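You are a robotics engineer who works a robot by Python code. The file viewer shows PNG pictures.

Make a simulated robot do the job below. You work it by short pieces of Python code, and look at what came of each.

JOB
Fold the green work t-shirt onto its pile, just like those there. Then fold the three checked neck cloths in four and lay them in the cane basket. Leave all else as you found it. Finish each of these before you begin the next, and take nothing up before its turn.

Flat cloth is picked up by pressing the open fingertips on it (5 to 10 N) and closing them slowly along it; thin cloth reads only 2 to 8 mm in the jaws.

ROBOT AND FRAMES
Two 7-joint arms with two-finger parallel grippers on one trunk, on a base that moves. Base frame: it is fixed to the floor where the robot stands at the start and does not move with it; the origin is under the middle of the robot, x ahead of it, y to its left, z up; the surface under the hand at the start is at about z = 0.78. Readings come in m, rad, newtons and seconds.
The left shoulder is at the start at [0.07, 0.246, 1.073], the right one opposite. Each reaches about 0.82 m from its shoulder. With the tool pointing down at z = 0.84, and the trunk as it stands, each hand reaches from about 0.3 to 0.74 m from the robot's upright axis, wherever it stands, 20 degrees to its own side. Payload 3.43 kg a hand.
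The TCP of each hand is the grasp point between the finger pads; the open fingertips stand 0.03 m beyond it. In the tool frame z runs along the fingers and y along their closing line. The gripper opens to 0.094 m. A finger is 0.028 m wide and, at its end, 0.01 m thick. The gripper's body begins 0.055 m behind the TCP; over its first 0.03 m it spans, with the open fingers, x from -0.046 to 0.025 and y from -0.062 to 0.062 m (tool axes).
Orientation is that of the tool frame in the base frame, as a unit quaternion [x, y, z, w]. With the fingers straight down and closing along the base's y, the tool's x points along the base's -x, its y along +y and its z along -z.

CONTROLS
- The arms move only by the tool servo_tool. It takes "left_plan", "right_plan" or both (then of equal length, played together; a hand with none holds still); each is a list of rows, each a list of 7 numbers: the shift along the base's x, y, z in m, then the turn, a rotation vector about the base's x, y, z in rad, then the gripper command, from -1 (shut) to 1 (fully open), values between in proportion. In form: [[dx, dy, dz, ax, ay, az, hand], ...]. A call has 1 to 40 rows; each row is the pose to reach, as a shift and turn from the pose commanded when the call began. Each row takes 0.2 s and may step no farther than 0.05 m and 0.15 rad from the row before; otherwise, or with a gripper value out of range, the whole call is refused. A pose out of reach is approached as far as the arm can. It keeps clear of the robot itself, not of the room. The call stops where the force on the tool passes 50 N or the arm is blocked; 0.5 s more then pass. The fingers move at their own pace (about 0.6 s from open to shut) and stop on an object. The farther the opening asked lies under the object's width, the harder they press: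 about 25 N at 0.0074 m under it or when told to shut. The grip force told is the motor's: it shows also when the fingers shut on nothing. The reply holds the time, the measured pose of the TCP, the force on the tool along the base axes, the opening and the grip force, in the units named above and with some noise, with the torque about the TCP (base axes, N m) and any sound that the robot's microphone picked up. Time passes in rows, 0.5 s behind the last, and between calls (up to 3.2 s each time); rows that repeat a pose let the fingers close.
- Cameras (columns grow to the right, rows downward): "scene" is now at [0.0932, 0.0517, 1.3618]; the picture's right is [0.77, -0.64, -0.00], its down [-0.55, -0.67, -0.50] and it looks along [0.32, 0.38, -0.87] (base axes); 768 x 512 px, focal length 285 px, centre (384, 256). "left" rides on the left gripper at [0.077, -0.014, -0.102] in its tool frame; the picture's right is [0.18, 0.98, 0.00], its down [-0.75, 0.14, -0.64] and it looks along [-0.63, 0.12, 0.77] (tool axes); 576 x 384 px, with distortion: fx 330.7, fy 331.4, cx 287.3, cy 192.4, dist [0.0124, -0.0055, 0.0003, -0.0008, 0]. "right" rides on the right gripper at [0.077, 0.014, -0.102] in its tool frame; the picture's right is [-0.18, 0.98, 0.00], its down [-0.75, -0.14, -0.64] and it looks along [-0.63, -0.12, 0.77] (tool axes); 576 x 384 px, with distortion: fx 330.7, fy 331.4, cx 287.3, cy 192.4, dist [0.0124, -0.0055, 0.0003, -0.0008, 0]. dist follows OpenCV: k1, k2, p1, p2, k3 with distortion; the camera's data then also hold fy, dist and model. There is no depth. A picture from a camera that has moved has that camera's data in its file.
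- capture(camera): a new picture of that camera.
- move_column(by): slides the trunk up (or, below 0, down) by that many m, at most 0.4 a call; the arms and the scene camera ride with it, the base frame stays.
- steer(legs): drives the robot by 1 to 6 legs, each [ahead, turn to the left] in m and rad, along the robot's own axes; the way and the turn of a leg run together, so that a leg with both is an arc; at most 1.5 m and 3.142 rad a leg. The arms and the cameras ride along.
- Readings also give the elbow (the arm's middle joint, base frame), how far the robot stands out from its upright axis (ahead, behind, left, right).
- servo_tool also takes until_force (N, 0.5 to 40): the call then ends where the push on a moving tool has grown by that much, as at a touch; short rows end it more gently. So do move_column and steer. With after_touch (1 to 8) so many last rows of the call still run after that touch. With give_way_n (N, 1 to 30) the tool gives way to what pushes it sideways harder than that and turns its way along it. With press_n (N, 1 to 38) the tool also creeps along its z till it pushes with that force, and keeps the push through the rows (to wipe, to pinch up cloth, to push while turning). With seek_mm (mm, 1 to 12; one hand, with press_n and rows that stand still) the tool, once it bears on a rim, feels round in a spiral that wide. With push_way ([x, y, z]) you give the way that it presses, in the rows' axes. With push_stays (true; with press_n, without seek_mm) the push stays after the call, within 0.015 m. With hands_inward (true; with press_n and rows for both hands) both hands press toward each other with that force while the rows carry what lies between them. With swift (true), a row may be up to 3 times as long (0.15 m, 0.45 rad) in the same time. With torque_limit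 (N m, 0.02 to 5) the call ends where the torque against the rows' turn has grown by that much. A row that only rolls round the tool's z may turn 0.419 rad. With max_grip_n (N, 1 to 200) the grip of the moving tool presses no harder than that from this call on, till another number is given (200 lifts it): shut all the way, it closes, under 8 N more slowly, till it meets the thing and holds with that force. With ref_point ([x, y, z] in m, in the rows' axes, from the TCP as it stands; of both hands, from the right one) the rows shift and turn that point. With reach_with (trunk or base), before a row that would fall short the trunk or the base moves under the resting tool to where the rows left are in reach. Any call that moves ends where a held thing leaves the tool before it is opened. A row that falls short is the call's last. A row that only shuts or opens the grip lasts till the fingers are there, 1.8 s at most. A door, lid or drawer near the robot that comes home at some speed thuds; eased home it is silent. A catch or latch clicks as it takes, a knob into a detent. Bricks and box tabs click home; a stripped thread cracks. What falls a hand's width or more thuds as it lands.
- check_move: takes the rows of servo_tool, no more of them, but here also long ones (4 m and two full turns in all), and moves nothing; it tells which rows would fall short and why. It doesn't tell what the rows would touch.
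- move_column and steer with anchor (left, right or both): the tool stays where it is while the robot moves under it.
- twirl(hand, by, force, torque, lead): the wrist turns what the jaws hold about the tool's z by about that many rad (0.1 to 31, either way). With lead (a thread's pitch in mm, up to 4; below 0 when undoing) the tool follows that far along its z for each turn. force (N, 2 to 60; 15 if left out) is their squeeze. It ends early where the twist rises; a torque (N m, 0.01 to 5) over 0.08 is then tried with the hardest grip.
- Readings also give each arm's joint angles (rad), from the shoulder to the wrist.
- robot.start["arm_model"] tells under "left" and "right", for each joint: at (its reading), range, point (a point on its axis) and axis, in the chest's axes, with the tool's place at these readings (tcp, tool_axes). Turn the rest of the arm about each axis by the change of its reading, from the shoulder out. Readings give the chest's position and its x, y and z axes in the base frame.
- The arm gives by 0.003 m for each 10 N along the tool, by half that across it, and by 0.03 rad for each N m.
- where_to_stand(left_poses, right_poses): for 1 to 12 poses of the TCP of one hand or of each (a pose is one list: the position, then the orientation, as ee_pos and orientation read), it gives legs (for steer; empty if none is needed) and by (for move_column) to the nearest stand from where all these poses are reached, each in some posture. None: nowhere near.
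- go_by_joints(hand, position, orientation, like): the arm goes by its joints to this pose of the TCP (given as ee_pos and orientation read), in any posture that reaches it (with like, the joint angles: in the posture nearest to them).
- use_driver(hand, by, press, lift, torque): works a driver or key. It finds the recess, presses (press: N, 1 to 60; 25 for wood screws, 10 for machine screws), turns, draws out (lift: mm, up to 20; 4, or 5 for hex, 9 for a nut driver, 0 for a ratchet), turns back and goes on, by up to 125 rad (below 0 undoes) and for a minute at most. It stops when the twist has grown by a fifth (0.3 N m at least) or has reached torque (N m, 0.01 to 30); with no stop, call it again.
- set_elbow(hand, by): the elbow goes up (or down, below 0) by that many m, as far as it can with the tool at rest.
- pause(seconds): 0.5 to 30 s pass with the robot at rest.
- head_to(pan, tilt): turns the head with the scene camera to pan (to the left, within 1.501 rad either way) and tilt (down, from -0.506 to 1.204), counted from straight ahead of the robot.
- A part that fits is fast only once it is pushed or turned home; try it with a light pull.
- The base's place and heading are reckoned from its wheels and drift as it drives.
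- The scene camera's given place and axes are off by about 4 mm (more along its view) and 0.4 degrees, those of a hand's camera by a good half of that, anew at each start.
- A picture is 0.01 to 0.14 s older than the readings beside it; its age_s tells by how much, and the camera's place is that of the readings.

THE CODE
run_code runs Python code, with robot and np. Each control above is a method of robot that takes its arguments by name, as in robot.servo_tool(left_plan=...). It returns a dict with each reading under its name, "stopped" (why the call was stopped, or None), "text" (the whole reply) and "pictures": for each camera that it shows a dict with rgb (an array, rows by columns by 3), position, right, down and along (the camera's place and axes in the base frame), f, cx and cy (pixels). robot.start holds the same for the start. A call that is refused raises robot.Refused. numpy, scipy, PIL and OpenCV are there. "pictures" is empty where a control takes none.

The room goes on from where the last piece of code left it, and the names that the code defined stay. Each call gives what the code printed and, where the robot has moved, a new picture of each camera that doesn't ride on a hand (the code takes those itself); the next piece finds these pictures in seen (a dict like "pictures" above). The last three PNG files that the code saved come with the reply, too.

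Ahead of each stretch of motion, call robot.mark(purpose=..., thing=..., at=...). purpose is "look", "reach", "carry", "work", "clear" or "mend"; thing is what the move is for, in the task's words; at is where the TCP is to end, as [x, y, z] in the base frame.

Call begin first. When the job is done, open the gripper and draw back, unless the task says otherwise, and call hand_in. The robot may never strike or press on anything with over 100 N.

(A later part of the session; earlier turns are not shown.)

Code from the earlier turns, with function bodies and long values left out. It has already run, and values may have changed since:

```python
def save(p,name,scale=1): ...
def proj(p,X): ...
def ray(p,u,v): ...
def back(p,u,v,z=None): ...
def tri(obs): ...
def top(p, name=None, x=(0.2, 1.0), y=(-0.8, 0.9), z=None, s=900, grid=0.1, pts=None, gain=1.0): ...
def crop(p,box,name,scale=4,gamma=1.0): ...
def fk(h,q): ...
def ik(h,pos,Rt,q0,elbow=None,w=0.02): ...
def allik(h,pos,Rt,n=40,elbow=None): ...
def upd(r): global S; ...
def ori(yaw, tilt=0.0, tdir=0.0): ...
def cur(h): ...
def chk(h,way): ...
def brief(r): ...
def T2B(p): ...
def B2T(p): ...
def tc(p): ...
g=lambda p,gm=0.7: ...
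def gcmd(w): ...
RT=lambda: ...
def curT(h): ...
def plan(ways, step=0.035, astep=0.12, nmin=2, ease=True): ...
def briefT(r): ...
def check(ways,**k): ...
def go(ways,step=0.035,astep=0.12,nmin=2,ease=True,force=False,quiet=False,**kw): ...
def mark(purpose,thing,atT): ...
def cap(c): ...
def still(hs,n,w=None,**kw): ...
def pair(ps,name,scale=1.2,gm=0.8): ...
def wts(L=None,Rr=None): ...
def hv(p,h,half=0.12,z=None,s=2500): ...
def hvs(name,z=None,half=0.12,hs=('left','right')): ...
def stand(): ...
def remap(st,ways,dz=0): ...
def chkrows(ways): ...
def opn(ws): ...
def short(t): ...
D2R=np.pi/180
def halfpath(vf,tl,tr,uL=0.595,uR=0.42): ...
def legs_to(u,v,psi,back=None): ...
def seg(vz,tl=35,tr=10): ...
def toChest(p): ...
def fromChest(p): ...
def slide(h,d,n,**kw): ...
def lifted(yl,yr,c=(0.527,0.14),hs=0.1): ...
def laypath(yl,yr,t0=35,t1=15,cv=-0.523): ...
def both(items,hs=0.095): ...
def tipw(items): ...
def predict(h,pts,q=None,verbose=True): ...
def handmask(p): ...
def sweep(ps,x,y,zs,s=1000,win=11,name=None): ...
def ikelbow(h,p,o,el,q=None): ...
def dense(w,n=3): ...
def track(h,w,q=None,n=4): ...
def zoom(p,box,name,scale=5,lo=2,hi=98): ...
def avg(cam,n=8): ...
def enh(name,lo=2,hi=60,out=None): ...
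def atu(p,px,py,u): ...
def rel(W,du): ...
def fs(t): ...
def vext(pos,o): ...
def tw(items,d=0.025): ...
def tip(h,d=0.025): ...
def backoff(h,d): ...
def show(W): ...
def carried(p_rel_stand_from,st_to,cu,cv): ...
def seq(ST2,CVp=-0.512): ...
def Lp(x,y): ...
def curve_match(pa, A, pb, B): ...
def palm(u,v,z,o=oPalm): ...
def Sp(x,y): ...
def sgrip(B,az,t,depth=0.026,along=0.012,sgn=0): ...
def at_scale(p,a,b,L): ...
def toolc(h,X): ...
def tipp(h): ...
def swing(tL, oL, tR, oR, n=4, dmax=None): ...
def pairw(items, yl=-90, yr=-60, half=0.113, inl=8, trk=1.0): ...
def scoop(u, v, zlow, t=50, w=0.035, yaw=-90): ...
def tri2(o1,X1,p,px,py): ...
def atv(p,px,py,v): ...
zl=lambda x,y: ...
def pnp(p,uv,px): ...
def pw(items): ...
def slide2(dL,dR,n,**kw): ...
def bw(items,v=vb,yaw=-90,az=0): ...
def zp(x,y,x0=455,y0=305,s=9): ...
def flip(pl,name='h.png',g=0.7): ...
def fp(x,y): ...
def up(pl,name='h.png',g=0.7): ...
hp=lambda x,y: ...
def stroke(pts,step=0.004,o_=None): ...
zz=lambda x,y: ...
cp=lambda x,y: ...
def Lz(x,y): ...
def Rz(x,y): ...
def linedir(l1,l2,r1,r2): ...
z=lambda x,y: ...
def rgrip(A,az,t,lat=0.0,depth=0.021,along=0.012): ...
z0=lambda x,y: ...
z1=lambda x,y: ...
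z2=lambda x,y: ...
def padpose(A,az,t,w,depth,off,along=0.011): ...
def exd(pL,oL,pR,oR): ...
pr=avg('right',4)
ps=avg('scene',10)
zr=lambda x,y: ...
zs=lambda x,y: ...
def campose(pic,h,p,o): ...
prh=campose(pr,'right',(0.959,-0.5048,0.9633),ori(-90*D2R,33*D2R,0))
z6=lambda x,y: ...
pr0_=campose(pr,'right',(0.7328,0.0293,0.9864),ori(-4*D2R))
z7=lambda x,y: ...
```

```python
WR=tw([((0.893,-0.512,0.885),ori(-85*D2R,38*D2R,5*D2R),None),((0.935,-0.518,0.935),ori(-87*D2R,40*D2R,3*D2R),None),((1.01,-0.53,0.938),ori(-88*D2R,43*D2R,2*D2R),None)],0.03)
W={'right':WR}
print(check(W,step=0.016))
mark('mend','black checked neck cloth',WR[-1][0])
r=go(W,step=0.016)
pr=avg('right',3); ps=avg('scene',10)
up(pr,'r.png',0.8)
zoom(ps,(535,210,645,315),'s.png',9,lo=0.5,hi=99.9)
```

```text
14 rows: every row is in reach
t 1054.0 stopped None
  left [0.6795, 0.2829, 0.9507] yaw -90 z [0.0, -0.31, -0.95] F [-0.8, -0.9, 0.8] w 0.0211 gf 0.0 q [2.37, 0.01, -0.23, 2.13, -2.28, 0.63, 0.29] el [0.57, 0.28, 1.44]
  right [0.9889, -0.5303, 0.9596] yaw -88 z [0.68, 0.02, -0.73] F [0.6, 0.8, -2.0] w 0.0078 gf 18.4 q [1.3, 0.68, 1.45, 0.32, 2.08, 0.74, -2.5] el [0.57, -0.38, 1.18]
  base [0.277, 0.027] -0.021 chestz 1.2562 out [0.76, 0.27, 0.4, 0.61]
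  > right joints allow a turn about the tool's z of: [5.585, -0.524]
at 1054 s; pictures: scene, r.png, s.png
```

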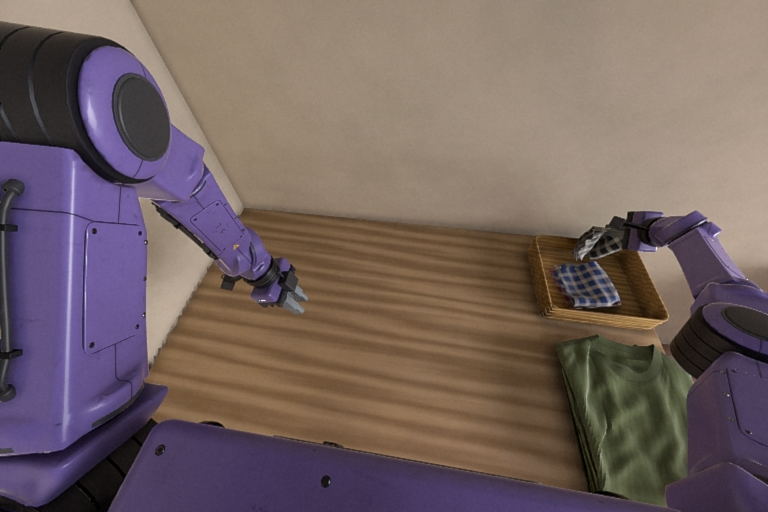

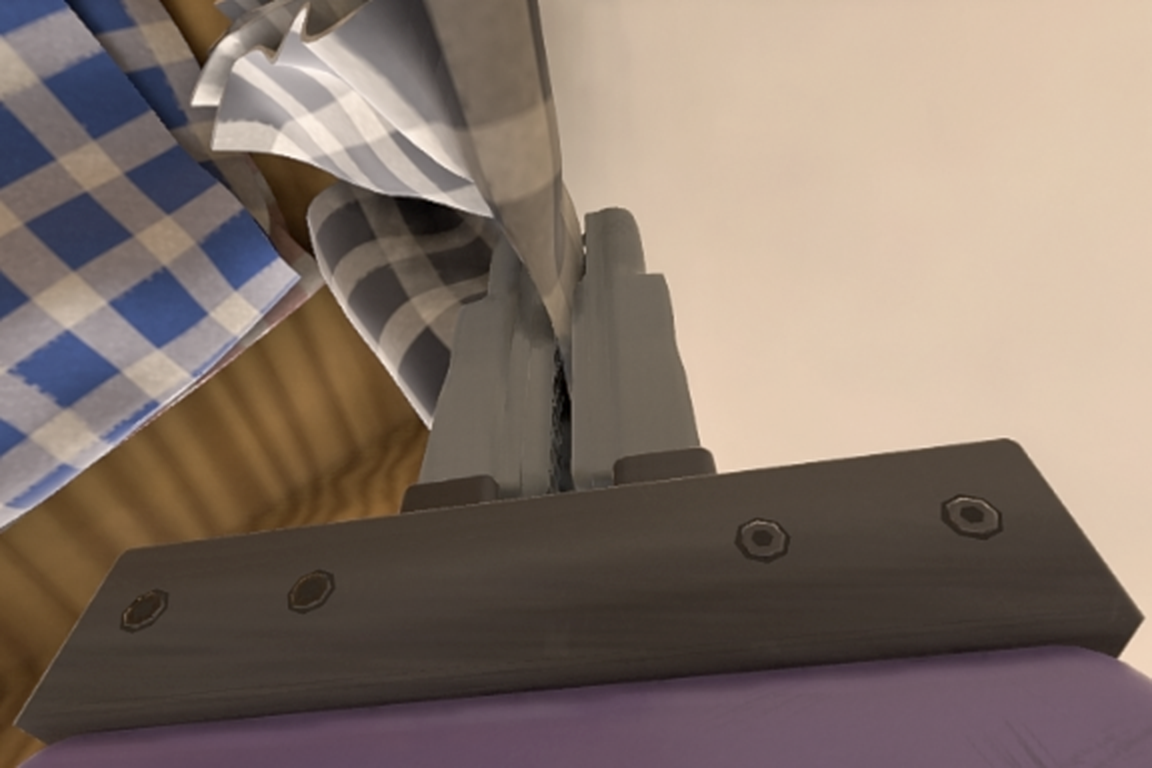

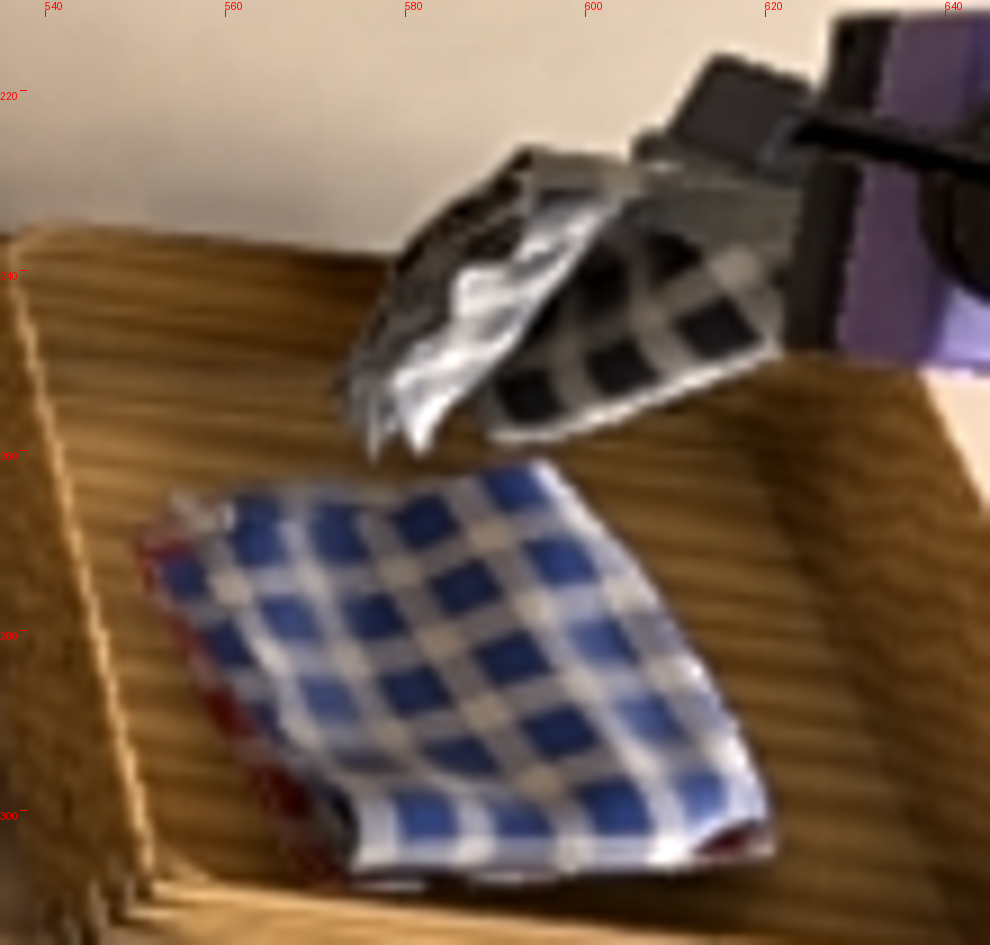

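```python
z9=lambda x,y:zp(x,y,535,210,9)
t=tipp('right');print('tip',t)
for n,a,b in [('closed',(310,205),(490,438)),('open1',(213,148),(420,452)),('open2',(193,103),(375,460))]:
    X,res=tri([(pr,*hp(*a)),(ps,*z9(*b))]);print(n,X,X-t,round(res[0],4))
print('blue far right corner',tri([(pr,*hp(300,278)),(ps,*z9(545,458))]))
for u,v,z in [(0.995,-0.50,0.915),(0.99,-0.51,0.915),(1.0,-0.49,0.915),(0.985,-0.50,0.915)]:
    for tl in (36,32,28,24,20,16):
        W={'right':tw([((u,v,z),ori(-88*D2R,tl*D2R,2*D2R),None)],0.03)}
        s=check(W,step=0.02)
        if 'every row' not in s: print(u,v,z,'fails at',tl,s[:260]);break
    else: print(u,v,z,'ok to',tl)
```

```text
tip [ 1.009 -0.53   0.938]
closed [ 0.996 -0.534  0.816] [-0.013 -0.004 -0.122] 0.0017
open1 [ 0.976 -0.502  0.827] [-0.033  0.027 -0.111] 0.0016
open2 [ 0.978 -0.492  0.818] [-0.031  0.038 -0.12 ] 0.0008
blue far right corner (array([ 0.984, -0.549,  0.821]), [0.00238622136488167, 0.002386221364881723])
0.995 -0.5 0.915 fails at 28 5 rows: right hand would fall short: row 3, 4, 5 (row 3: the arm is stretched; short by 0.01 m and 0.087 rad; the last pose is in reach with the trunk moved by -0.05 m; with reach_with the robot looks for a place from which the rows are in reach)
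0.99 -0.51 0.915 fails at 28 5 rows: right hand would fall short: row 3, 4, 5 (row 3: the arm is stretched; short by 0.008 m and 0.087 rad; the last pose is in reach with the trunk moved by -0.05 m; with reach_with the robot looks for a place from which the rows are in reach)
1.0 -0.49 0.915 fails at 28 5 rows: right hand would fall short: row 3, 4, 5 (row 3: the arm is stretched; short by 0.013 m and 0.087 rad; the last pose is in reach with the trunk moved by -0.05 m; with reach_with the robot looks for a place from which the rows are in reach)
0.985 -0.5 0.915 fails at 24 5 rows: right hand would fall short: row 3, 4, 5 (row 3: the arm is stretched; short by 0.011 m and 0.105 rad; the last pose is in reach with the trunk moved by -0.1 m; with reach_with the robot looks for a place from which the rows are in reach)
at 1054 s; pictures: scene
```

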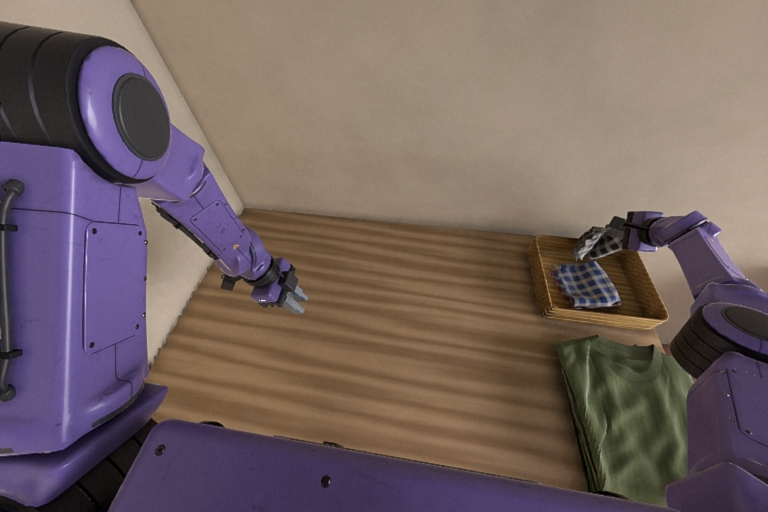

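```python
for n,a,b in [('R1c5',(240,255),(515,485)),('R1c4',(165,185),(425,520)),('R1c3',(95,70),(338,535)),('R2c5',(150,310),(562,560)),('R2c4',(85,240),(465,587)),('R2c3',(15,130),(372,617)),('R3c5',(50,370),(600,640))]:
    X,res=tri([(pr,*hp(*a)),(ps,*z9(*b))]);print(n,X,round(res[0],4))
zoom(pr,(0,0,230,280),'r.png',3.5,lo=0,hi=100)
```

```text
R1c5 [ 0.969 -0.534  0.823] 0.0018
R1c4 [ 0.963 -0.511  0.807] 0.0018
R1c3 [ 0.96  -0.482  0.8  ] 0.0022
R2c5 [ 0.939 -0.538  0.825] 0.0008
R2c4 [ 0.936 -0.518  0.807] 0.0019
R2c3 [ 0.935 -0.492  0.789] 0.0027
R3c5 [ 0.909 -0.542  0.824] 0.0009
at 1054 s; pictures: r.png
```

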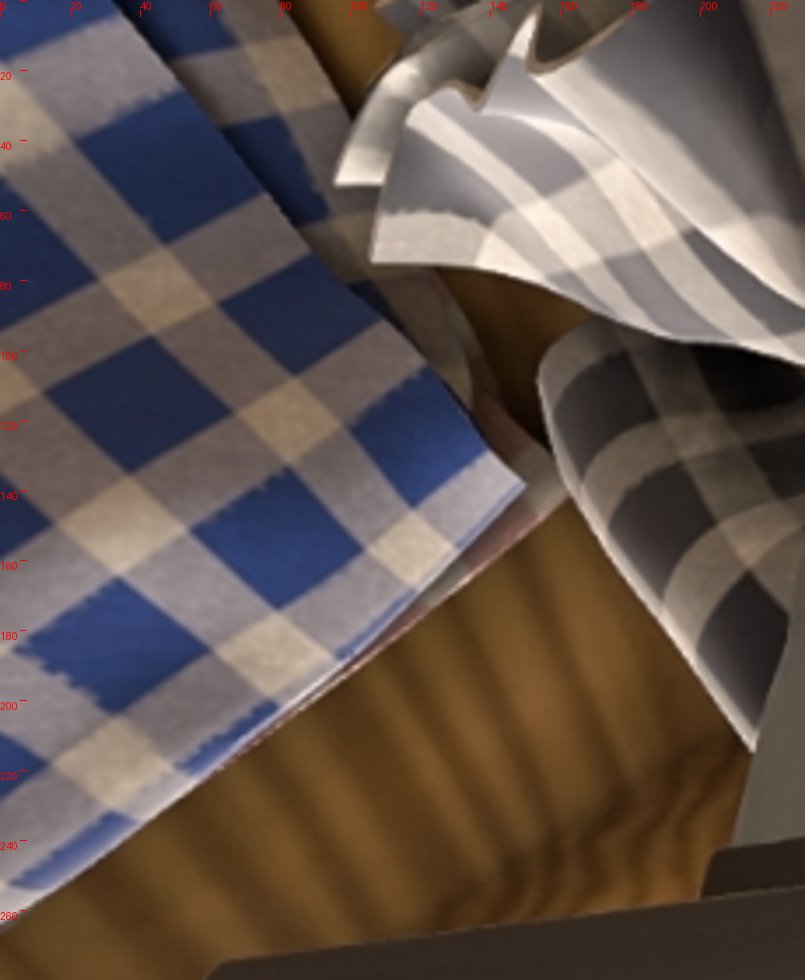

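```python
WR=tw([((0.985,-0.52,0.975),ori(-118*D2R,37*D2R,0),None),((0.965,-0.51,0.992),ori(-178*D2R,30*D2R,0),None),((0.975,-0.507,0.98),ori(-235*D2R,31*D2R,0),None),((0.993,-0.505,0.952),ori(-268*D2R,33*D2R,0),None)],0.03)
W={'right':WR}
print(check(W,step=0.02,astep=0.125))
track('right',[curT('right')]+[(np.array(p),o) for p,o,w in WR])
W2={'right':WR+tw([((0.99,-0.505,0.925),ori(-268*D2R,33*D2R,0),None),((0.94,-0.51,0.885),ori(-265*D2R,35*D2R,3*D2R),None),((0.895,-0.512,0.84),ori(-262*D2R,38*D2R,8*D2R),None)],0.03)}
print(check(W2,step=0.03,astep=0.14))
```

```text
28 rows: every row is in reach
[ 0.97 -0.52  1.  ] [ 1.55  0.89  1.18  0.76  1.86  0.76 -1.58] 0.0 el [ 0.54 -0.43  1.24]
[ 0.95 -0.51  1.02] [ 1.69  0.9   1.03  0.84  1.8   0.91 -0.47] 0.0 el [ 0.54 -0.44  1.26]
[ 0.96 -0.51  1.01] [1.65 0.85 1.01 0.78 1.88 0.86 0.49] 0.0 el [ 0.55 -0.43  1.26]
[ 0.98 -0.5   0.98] [1.53 0.74 1.06 0.59 2.01 0.81 0.96] 0.0 el [ 0.57 -0.4   1.23]
30 rows: every row is in reach
at 1054 s; pictures: scene
```

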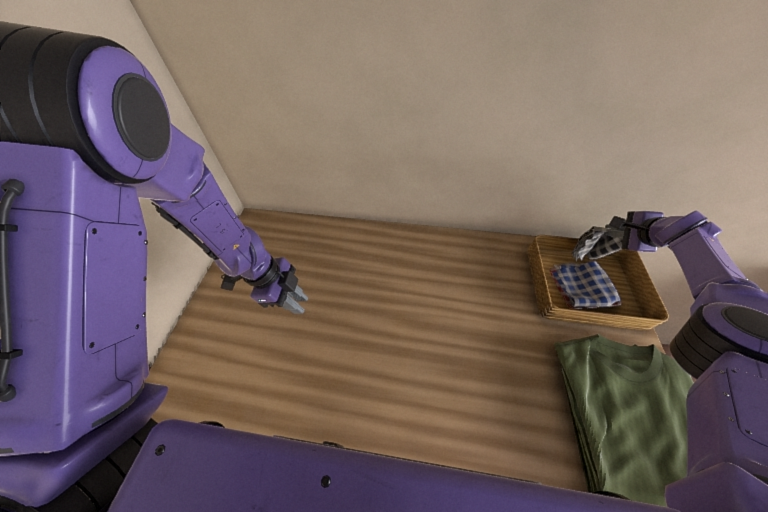

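```python
WR[-1]=tw([((0.992,-0.502,0.952),ori(-260*D2R,33*D2R,4*D2R),None)],0.03)[0]
W={'right':WR}
mark('carry','black checked neck cloth',WR[-1][0])
r=go(W,step=0.02,astep=0.125)
pr=avg('right',3); ps=avg('scene',10)
up(pr,'r.png',0.8)
zoom(ps,(535,210,645,315),'s.png',9,lo=0.5,hi=99.9)
```

```text
t 1060.3 stopped None
  left [0.6795, 0.283, 0.9507] yaw -90 z [0.0, -0.31, -0.95] F [-0.8, -0.6, 0.7] w 0.0211 gf 0.1 q [2.37, 0.01, -0.22, 2.13, -2.27, 0.63, 0.29] el [0.58, 0.28, 1.44]
  right [0.9762, -0.5037, 0.9772] yaw 99 z [0.55, 0.04, -0.84] F [0.1, 1.4, -1.0] w 0.0078 gf 18.3 q [1.5, 0.74, 1.08, 0.55, 2.07, 0.84, 0.75] el [0.57, -0.4, 1.22]
  base [0.277, 0.027] -0.021 chestz 1.2583 out [0.74, 0.27, 0.4, 0.63]
  > right joints allow a turn about the tool's z of: [2.269, -3.665]
at 1061 s; pictures: scene, r.png, s.png
```

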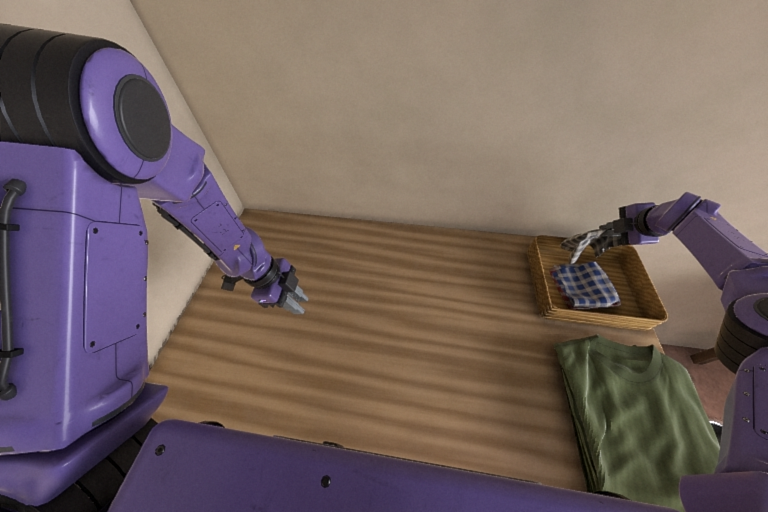

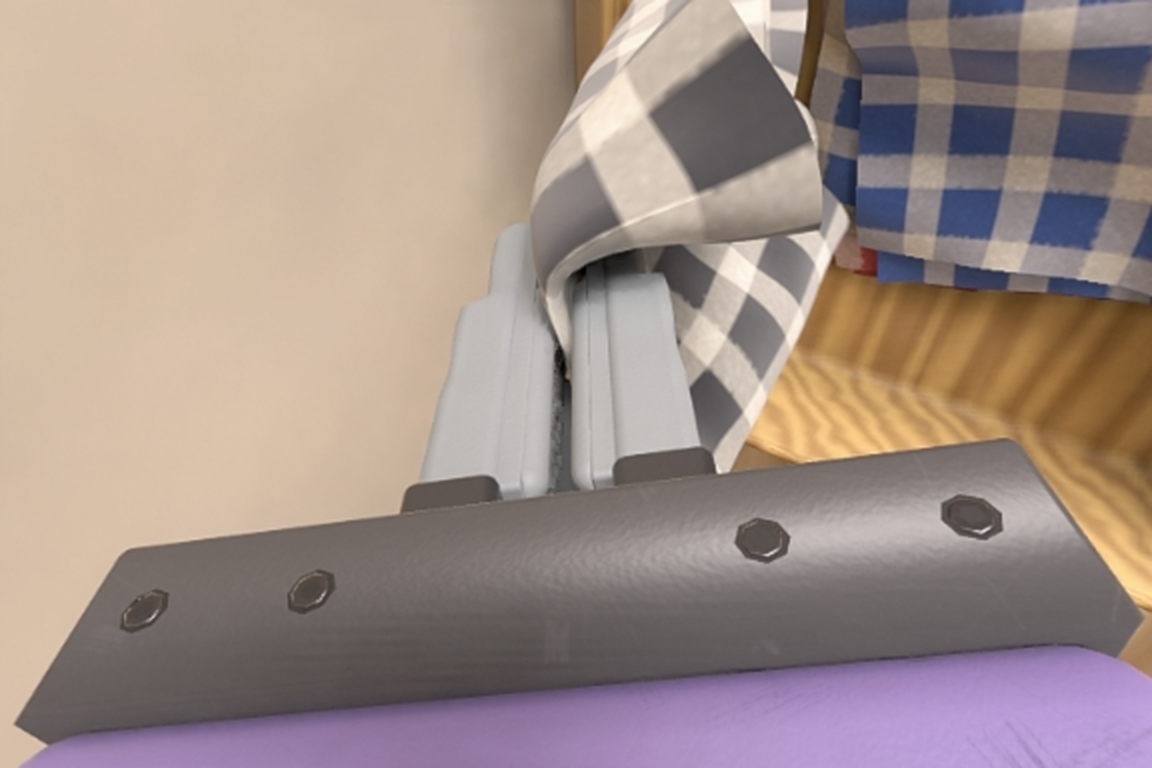

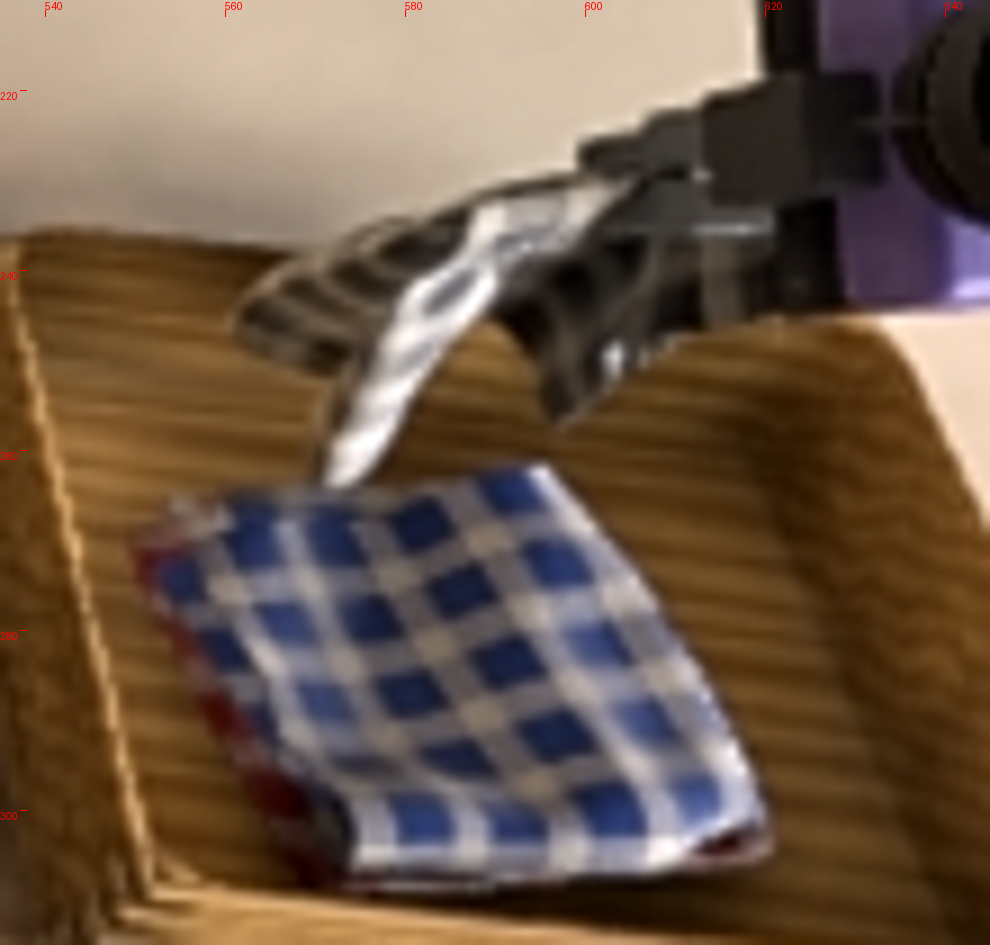

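```python
pr=avg('right',6)
t=tipp('right');print('tip',t,'cam',pr['position'])
for n,a,b in [('closed',(850,222),(330,487)),('open',(800,100),(560,425)),('open',(770,0),(560,425)),('open',(808,5),(560,425)),('open',(815,140),(610,370)),('hem mid',(800,100),(495,320))]:
    X,res=tri([(pr,*hp(*a)),(ps,*z9(*b))]);print(n,X,X-t,round(res[0],4))
pnp(pr,[(0,0),(0.018,0),(0.018,0.018),(0,0.018),(0,-0.011),(0.029,0),(0.029,-0.011),(0.018,-0.011)],[hp(*q) for q in [(813,140),(696,193),(647,118),(750,33),(820,228),(622,225),(645,247),(706,243)]])
for zz in (0.83,0.85,0.87):
    X=back(ps,*z9(560,425),zz);print(zz,X,np.array(proj(pr,X))*2)
zoom(pr,(250,0,440,200),'r.png',5,lo=0,hi=100)
```

```text
tip [ 0.993 -0.503  0.952] cam [ 0.921 -0.585  1.06 ]
closed [ 0.958 -0.467  0.828] [-0.035  0.035 -0.124] 0.0002
open [ 0.969 -0.521  0.867] [-0.023 -0.018 -0.086] 0.0046
open [ 0.989 -0.539  0.844] [-0.004 -0.037 -0.108] 0.0055
open [ 0.981 -0.537  0.847] [-0.011 -0.035 -0.106] 0.0008
open [ 0.962 -0.519  0.896] [-0.031 -0.017 -0.056] 0.0018
hem mid [ 0.986 -0.511  0.871] [-0.006 -0.009 -0.081] 0.0148
231.78 [ 0.945 -0.545  0.964] e1 [0.85 0.46 0.28] e2 [ 0.34 -0.86  0.38]
326.61 [ 0.949 -0.542  0.955] e1 [0.76 0.39 0.52] e2 [ 0.65 -0.57 -0.51]
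0.83 [ 0.994 -0.551  0.83 ] [795.743 -66.909]
0.85 [ 0.978 -0.535  0.85 ] [817.343  18.415]
0.87 [ 0.961 -0.518  0.87 ] [840.902 111.396]
at 1061 s; pictures: r.png
```

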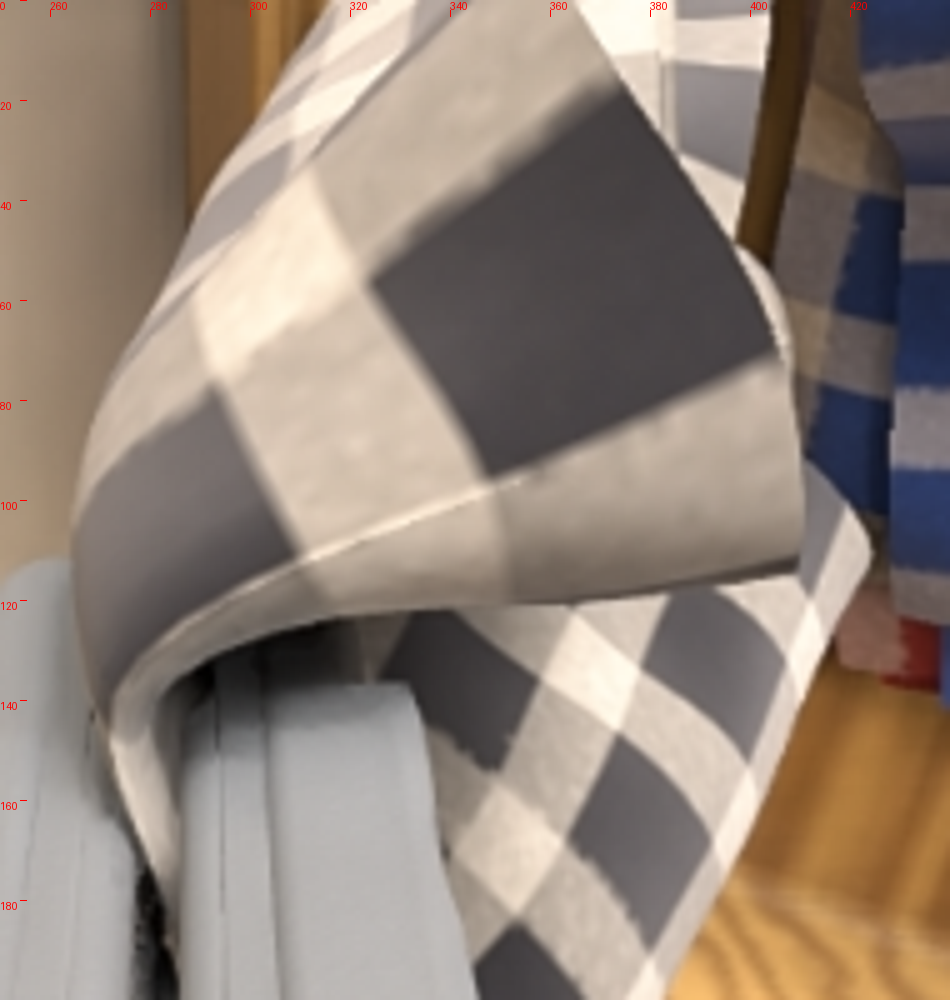

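```python
def lw(items):
    return tw([((u,v,z),ori(yw*D2R,t*D2R,az*D2R),None) for u,v,z,t,yw,az in items],0.03)
W={'right':lw([(0.997,-0.501,0.924,33,-260,5),(0.972,-0.505,0.906,32,-260,7),(0.94,-0.510,0.886,31,-260,9),(0.908,-0.514,0.864,32,-260,10)])}
print(check(W,step=0.011))
mark('carry','black checked neck cloth',(0.875,-0.515,0.862))
r=go(W,step=0.011)
pr=avg('right',3); ps=avg('scene',10)
up(pr,'r.png',0.8)
zoom(ps,(535,210,645,315),'s.png',9,lo=0.5,hi=99.9)
```

```text
15 rows: every row is in reach
t 1064.8 stopped None
  left [0.6795, 0.2831, 0.9506] yaw -90 z [0.0, -0.31, -0.95] F [-0.7, -0.3, 0.4] w 0.0211 gf 0.0 q [2.37, 0.01, -0.23, 2.13, -2.28, 0.63, 0.29] el [0.57, 0.28, 1.44]
  right [0.8929, -0.5166, 0.89] yaw 100 z [0.52, 0.09, -0.85] F [0.9, 1.1, -0.1] w 0.0078 gf 18.9 q [1.42, 1.0, 1.06, 0.91, 2.14, 0.62, 0.77] el [0.51, -0.45, 1.21]
  base [0.277, 0.027] -0.021 chestz 1.2564 out [0.66, 0.27, 0.4, 0.65]
  > right joints allow a turn about the tool's z of: [2.443, -3.84]
at 1065 s; pictures: scene, r.png, s.png
```

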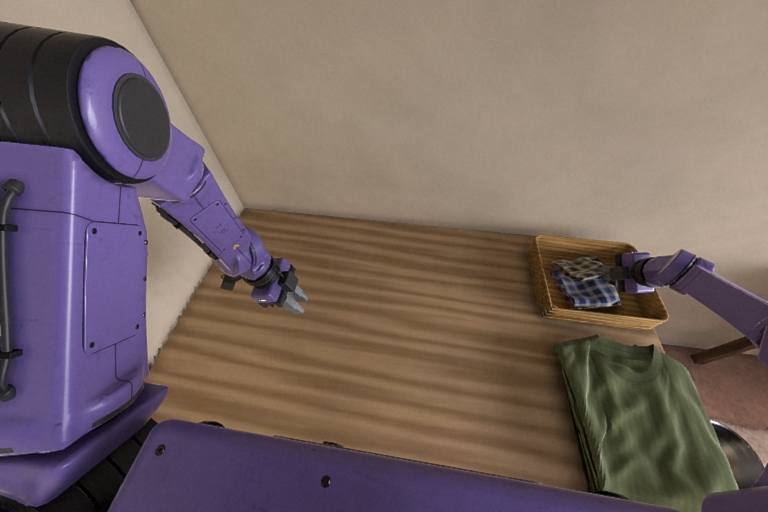

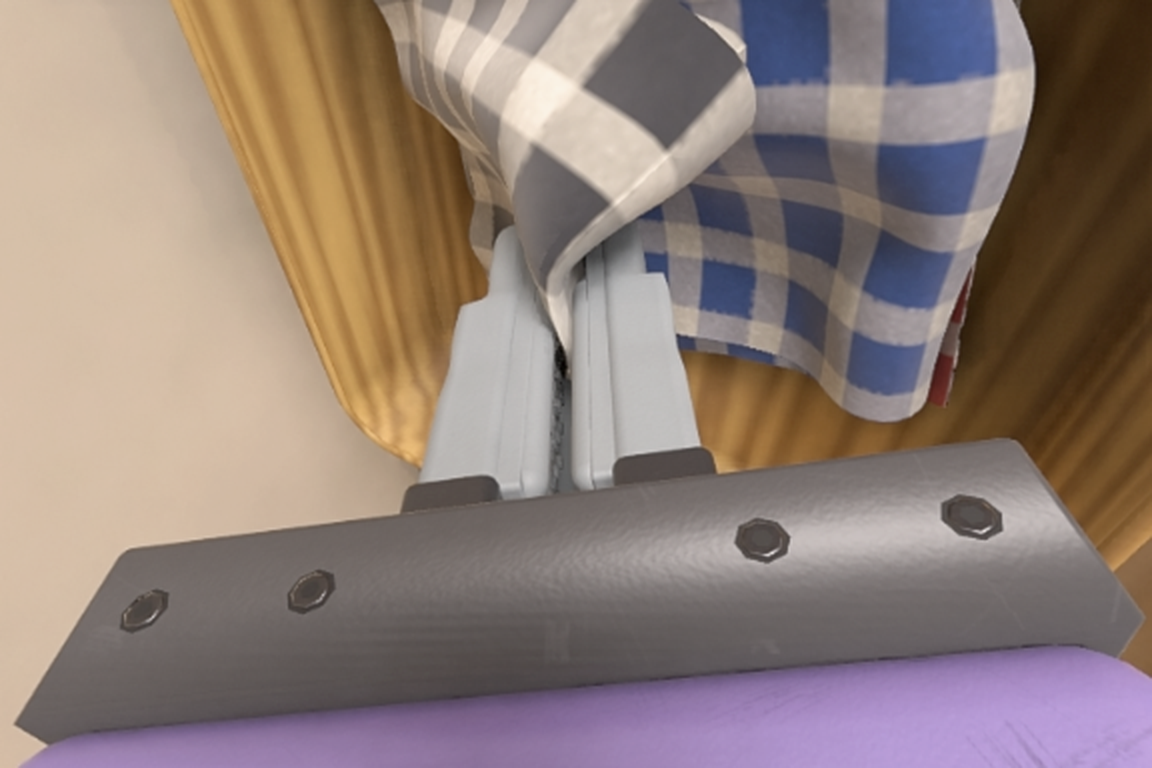

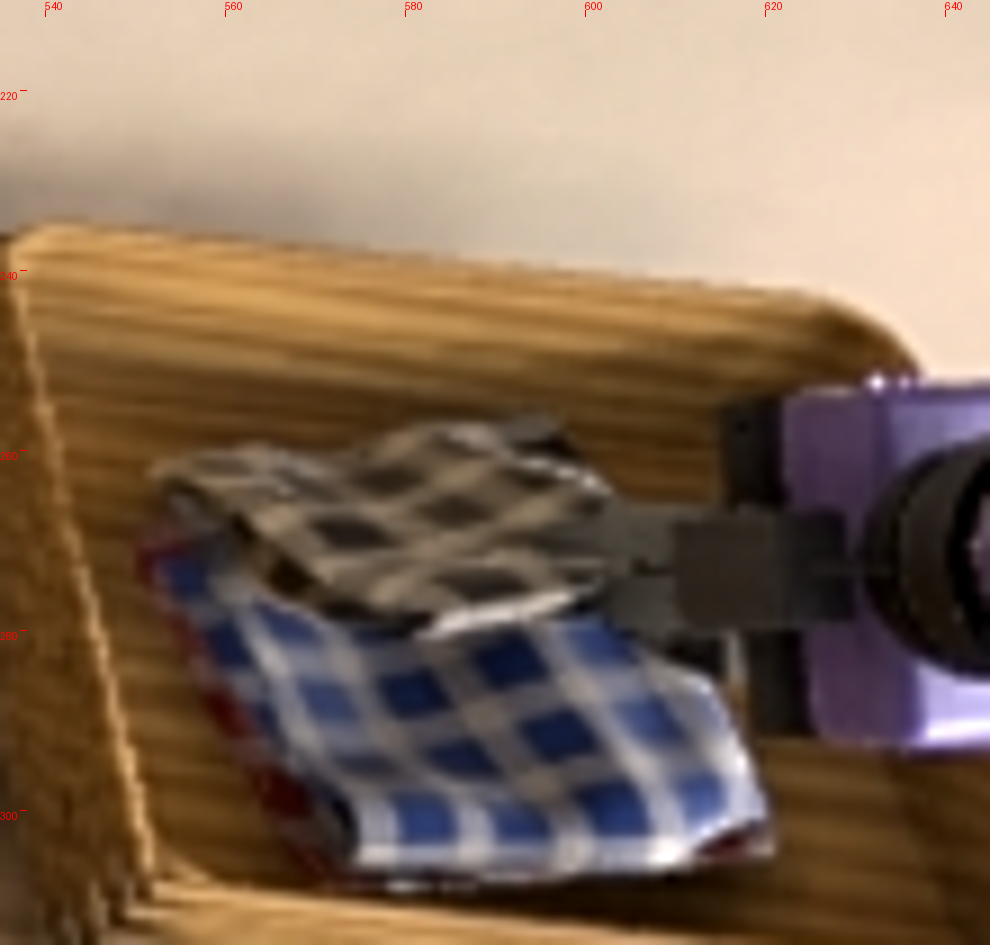

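```python
pr=avg('right',6)
t=tipp('right');print('tip',t,'cam',pr['position'])
zoom(pr,(170,0,420,200),'r.png',4,lo=0,hi=100)
top(ps,'t2.png',x=(0.78,1.08),y=(-0.66,-0.36),z=0.82,s=3000,grid=0.02)
pnp(pr,[(0,0),(0.018,0),(0.018,0.018),(0.029,0),(0.029,0.018),(0.029,0.029),(0.018,0.029)],[hp(*q) for q in [(740,60),(668,157),(583,88),(612,205),(530,137),(497,105),(533,55)]])
for n,a,b in [('closed corner top',(470,245),(150,470)),('wing end',(752,120),(710,675))]:
    X,res=tri([(pr,*hp(*a)),(ps,*z9(*b))]);print(n,X,X-t,round(res[0],4))
```

```text
tip [ 0.908 -0.514  0.864] cam [ 0.842 -0.603  0.97 ]
20.93 [ 0.876 -0.565  0.867] e1 [0.35 0.55 0.76] e2 [ 0.93 -0.29 -0.22]
70.53 [ 0.878 -0.563  0.862] e1 [0.52 0.74 0.43] e2 [ 0.53 -0.68  0.51]
closed corner top [ 1.006 -0.442  0.779] [ 0.098  0.072 -0.085] 0.0094
wing end [ 0.879 -0.549  0.851] [-0.029 -0.036 -0.013] 0.0013
at 1065 s; pictures: r.png, t2.png
```

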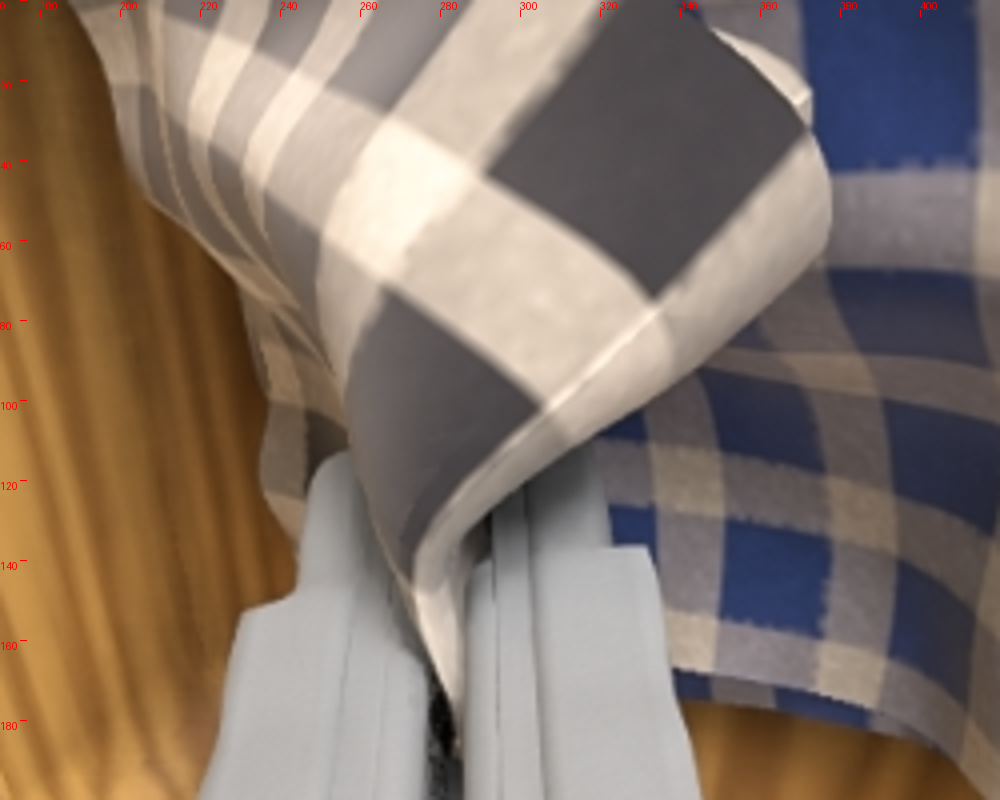

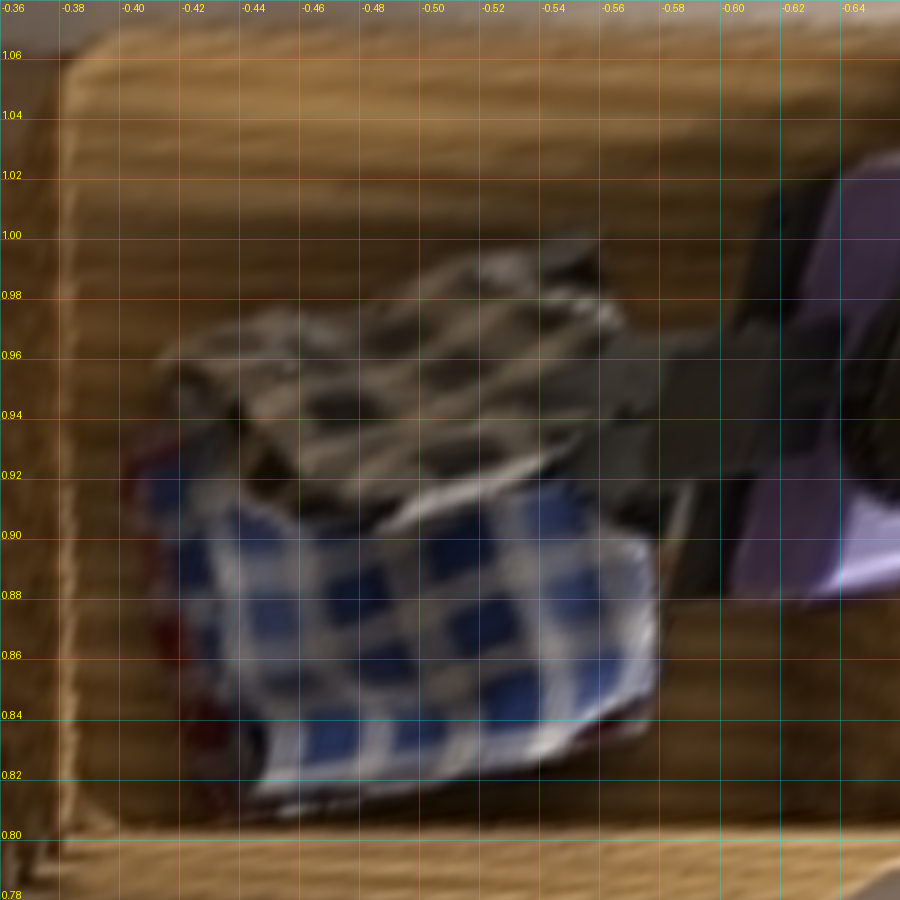

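```python
W={'right':lw([(0.897,-0.514,0.85,35,-259,11),(0.888,-0.512,0.836,38,-258,12)])}
p_,o_,_=W['right'][-1]
print([ (np.array(p_)+o_.apply([x,0.062,-0.055])).round(3) for x in (-0.046,0.025)])
print(check(W,step=0.007,astep=0.05))
mark('carry','black checked neck cloth',p_)
r=go(W,step=0.007,astep=0.05,until_force=6)
pr=avg('right',4); ps=avg('scene',10)
up(pr,'r.png',0.8)
zoom(ps,(535,230,645,320),'s.png',9,lo=0.5,hi=99.9)
```

```text
[array([ 0.779, -0.488,  0.865]), array([ 0.794, -0.557,  0.865])]
8 rows: every row is in reach
t 1067.2 stopped None
  left [0.6795, 0.283, 0.9507] yaw -90 z [0.0, -0.31, -0.95] F [-0.6, -0.5, 0.3] w 0.0211 gf 0.1 q [2.37, 0.01, -0.23, 2.13, -2.28, 0.63, 0.29] el [0.57, 0.28, 1.44]
  right [0.8701, -0.516, 0.8596] yaw 102 z [0.61, 0.13, -0.78] F [1.4, 1.6, -0.7] w 0.0078 gf 17.8 q [1.23, 1.08, 1.25, 0.98, 2.33, 0.47, 0.55] el [0.49, -0.47, 1.19]
  base [0.277, 0.027] -0.021 chestz 1.2564 out [0.64, 0.27, 0.4, 0.65]
  > right joints allow a turn about the tool's z of: [2.618, -3.665]
at 1067 s; pictures: scene, r.png, s.png
```

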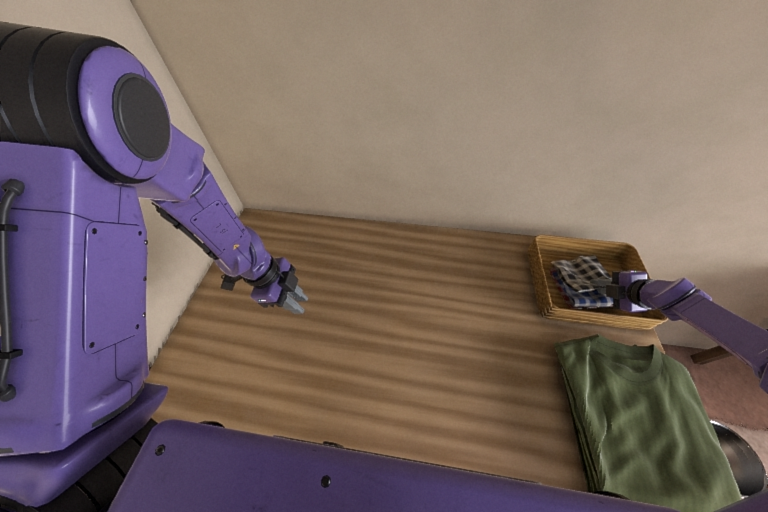

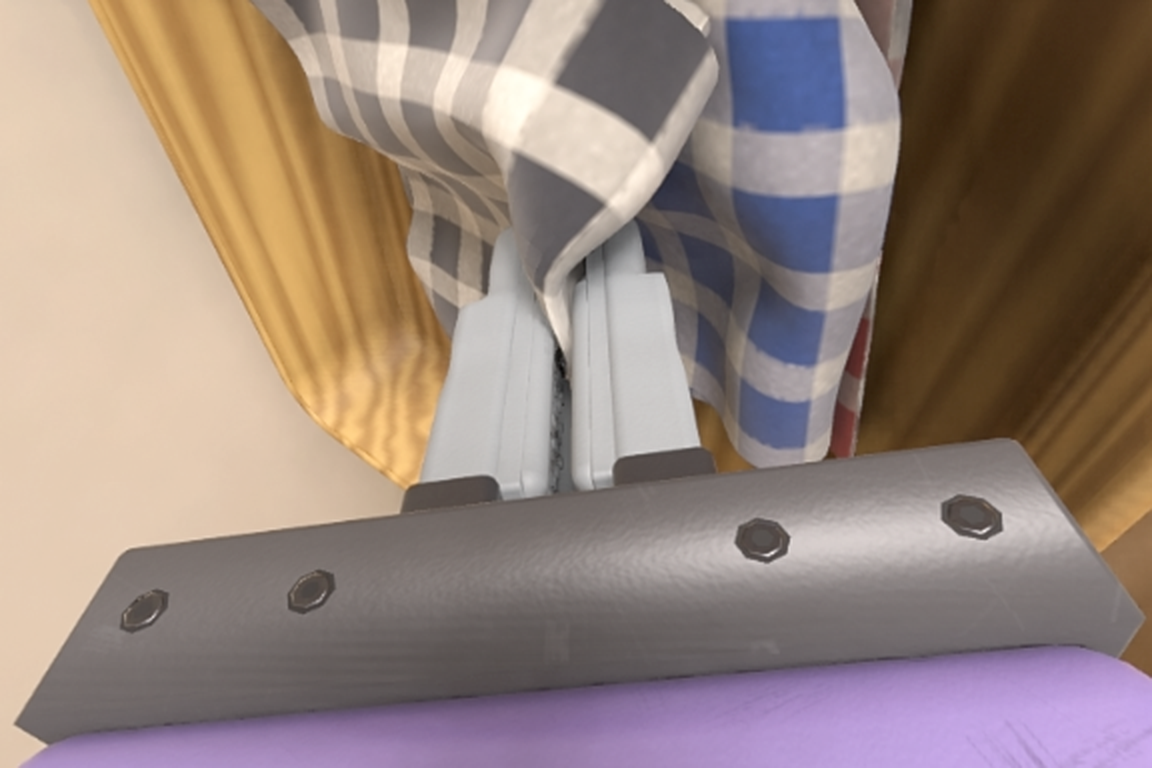

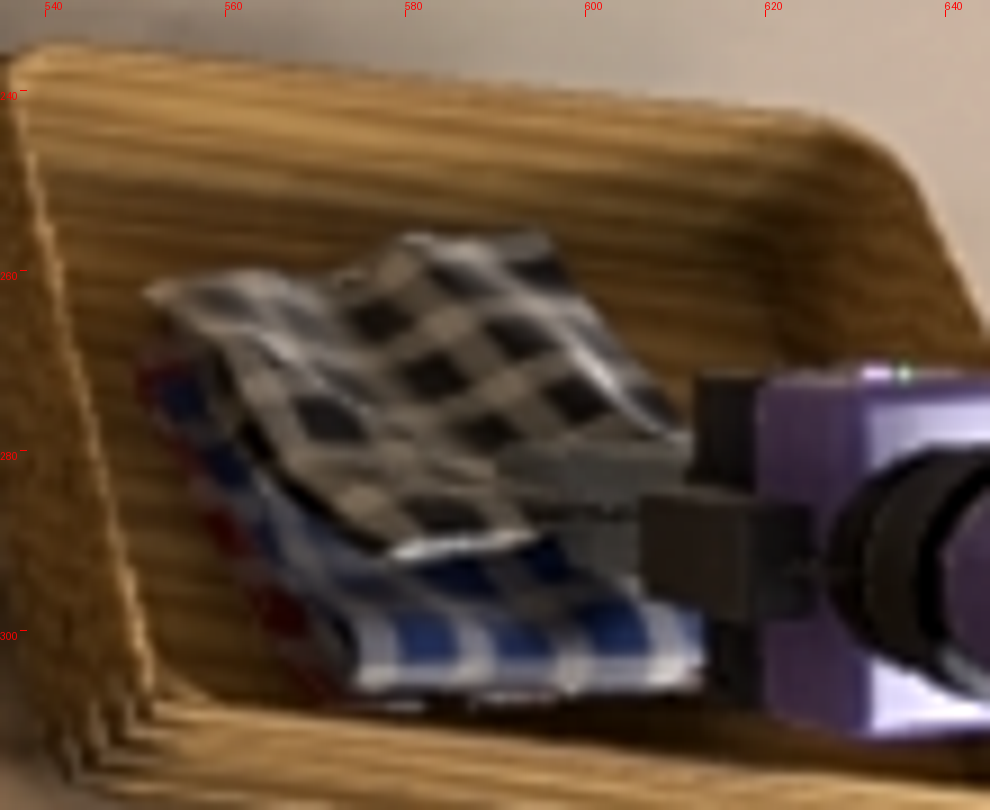

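```python
W={'right':lw([(0.867,-0.5165,0.848,39,-258,12),(0.846,-0.521,0.872,39,-258,12),(0.83,-0.522,0.93,34,-258,12)])}
print(check(W,step=0.014))
mark('clear','black checked neck cloth',W['right'][-1][0])
opn({'right':0.022})
r=go(W,step=0.014)
pr=avg('right',4); ps=avg('scene',10)
up(pr,'r.png',0.8)
zoom(ps,(535,230,645,320),'s.png',9,lo=0.5,hi=99.9)
```

```text
11 rows: every row is in reach
t 1070.5 stopped None
  left [0.6794, 0.283, 0.9507] yaw -90 z [0.0, -0.31, -0.95] F [-0.6, -0.3, 0.2] w 0.0211 gf 0.0 q [2.37, 0.01, -0.23, 2.13, -2.28, 0.63, 0.29] el [0.57, 0.28, 1.44]
  right [0.8137, -0.5261, 0.9546] yaw 102 z [0.55, 0.11, -0.83] F [1.2, 1.6, -1.8] w 0.0215 gf 0.0 q [1.67, 1.42, 1.04, 1.42, 1.73, 0.68, 0.98] el [0.41, -0.5, 1.24]
  base [0.277, 0.027] -0.021 chestz 1.2564 out [0.58, 0.27, 0.4, 0.66]
  > right joints allow a turn about the tool's z of: [1.92, -3.84]
at 1070 s; pictures: scene, r.png, s.png
```

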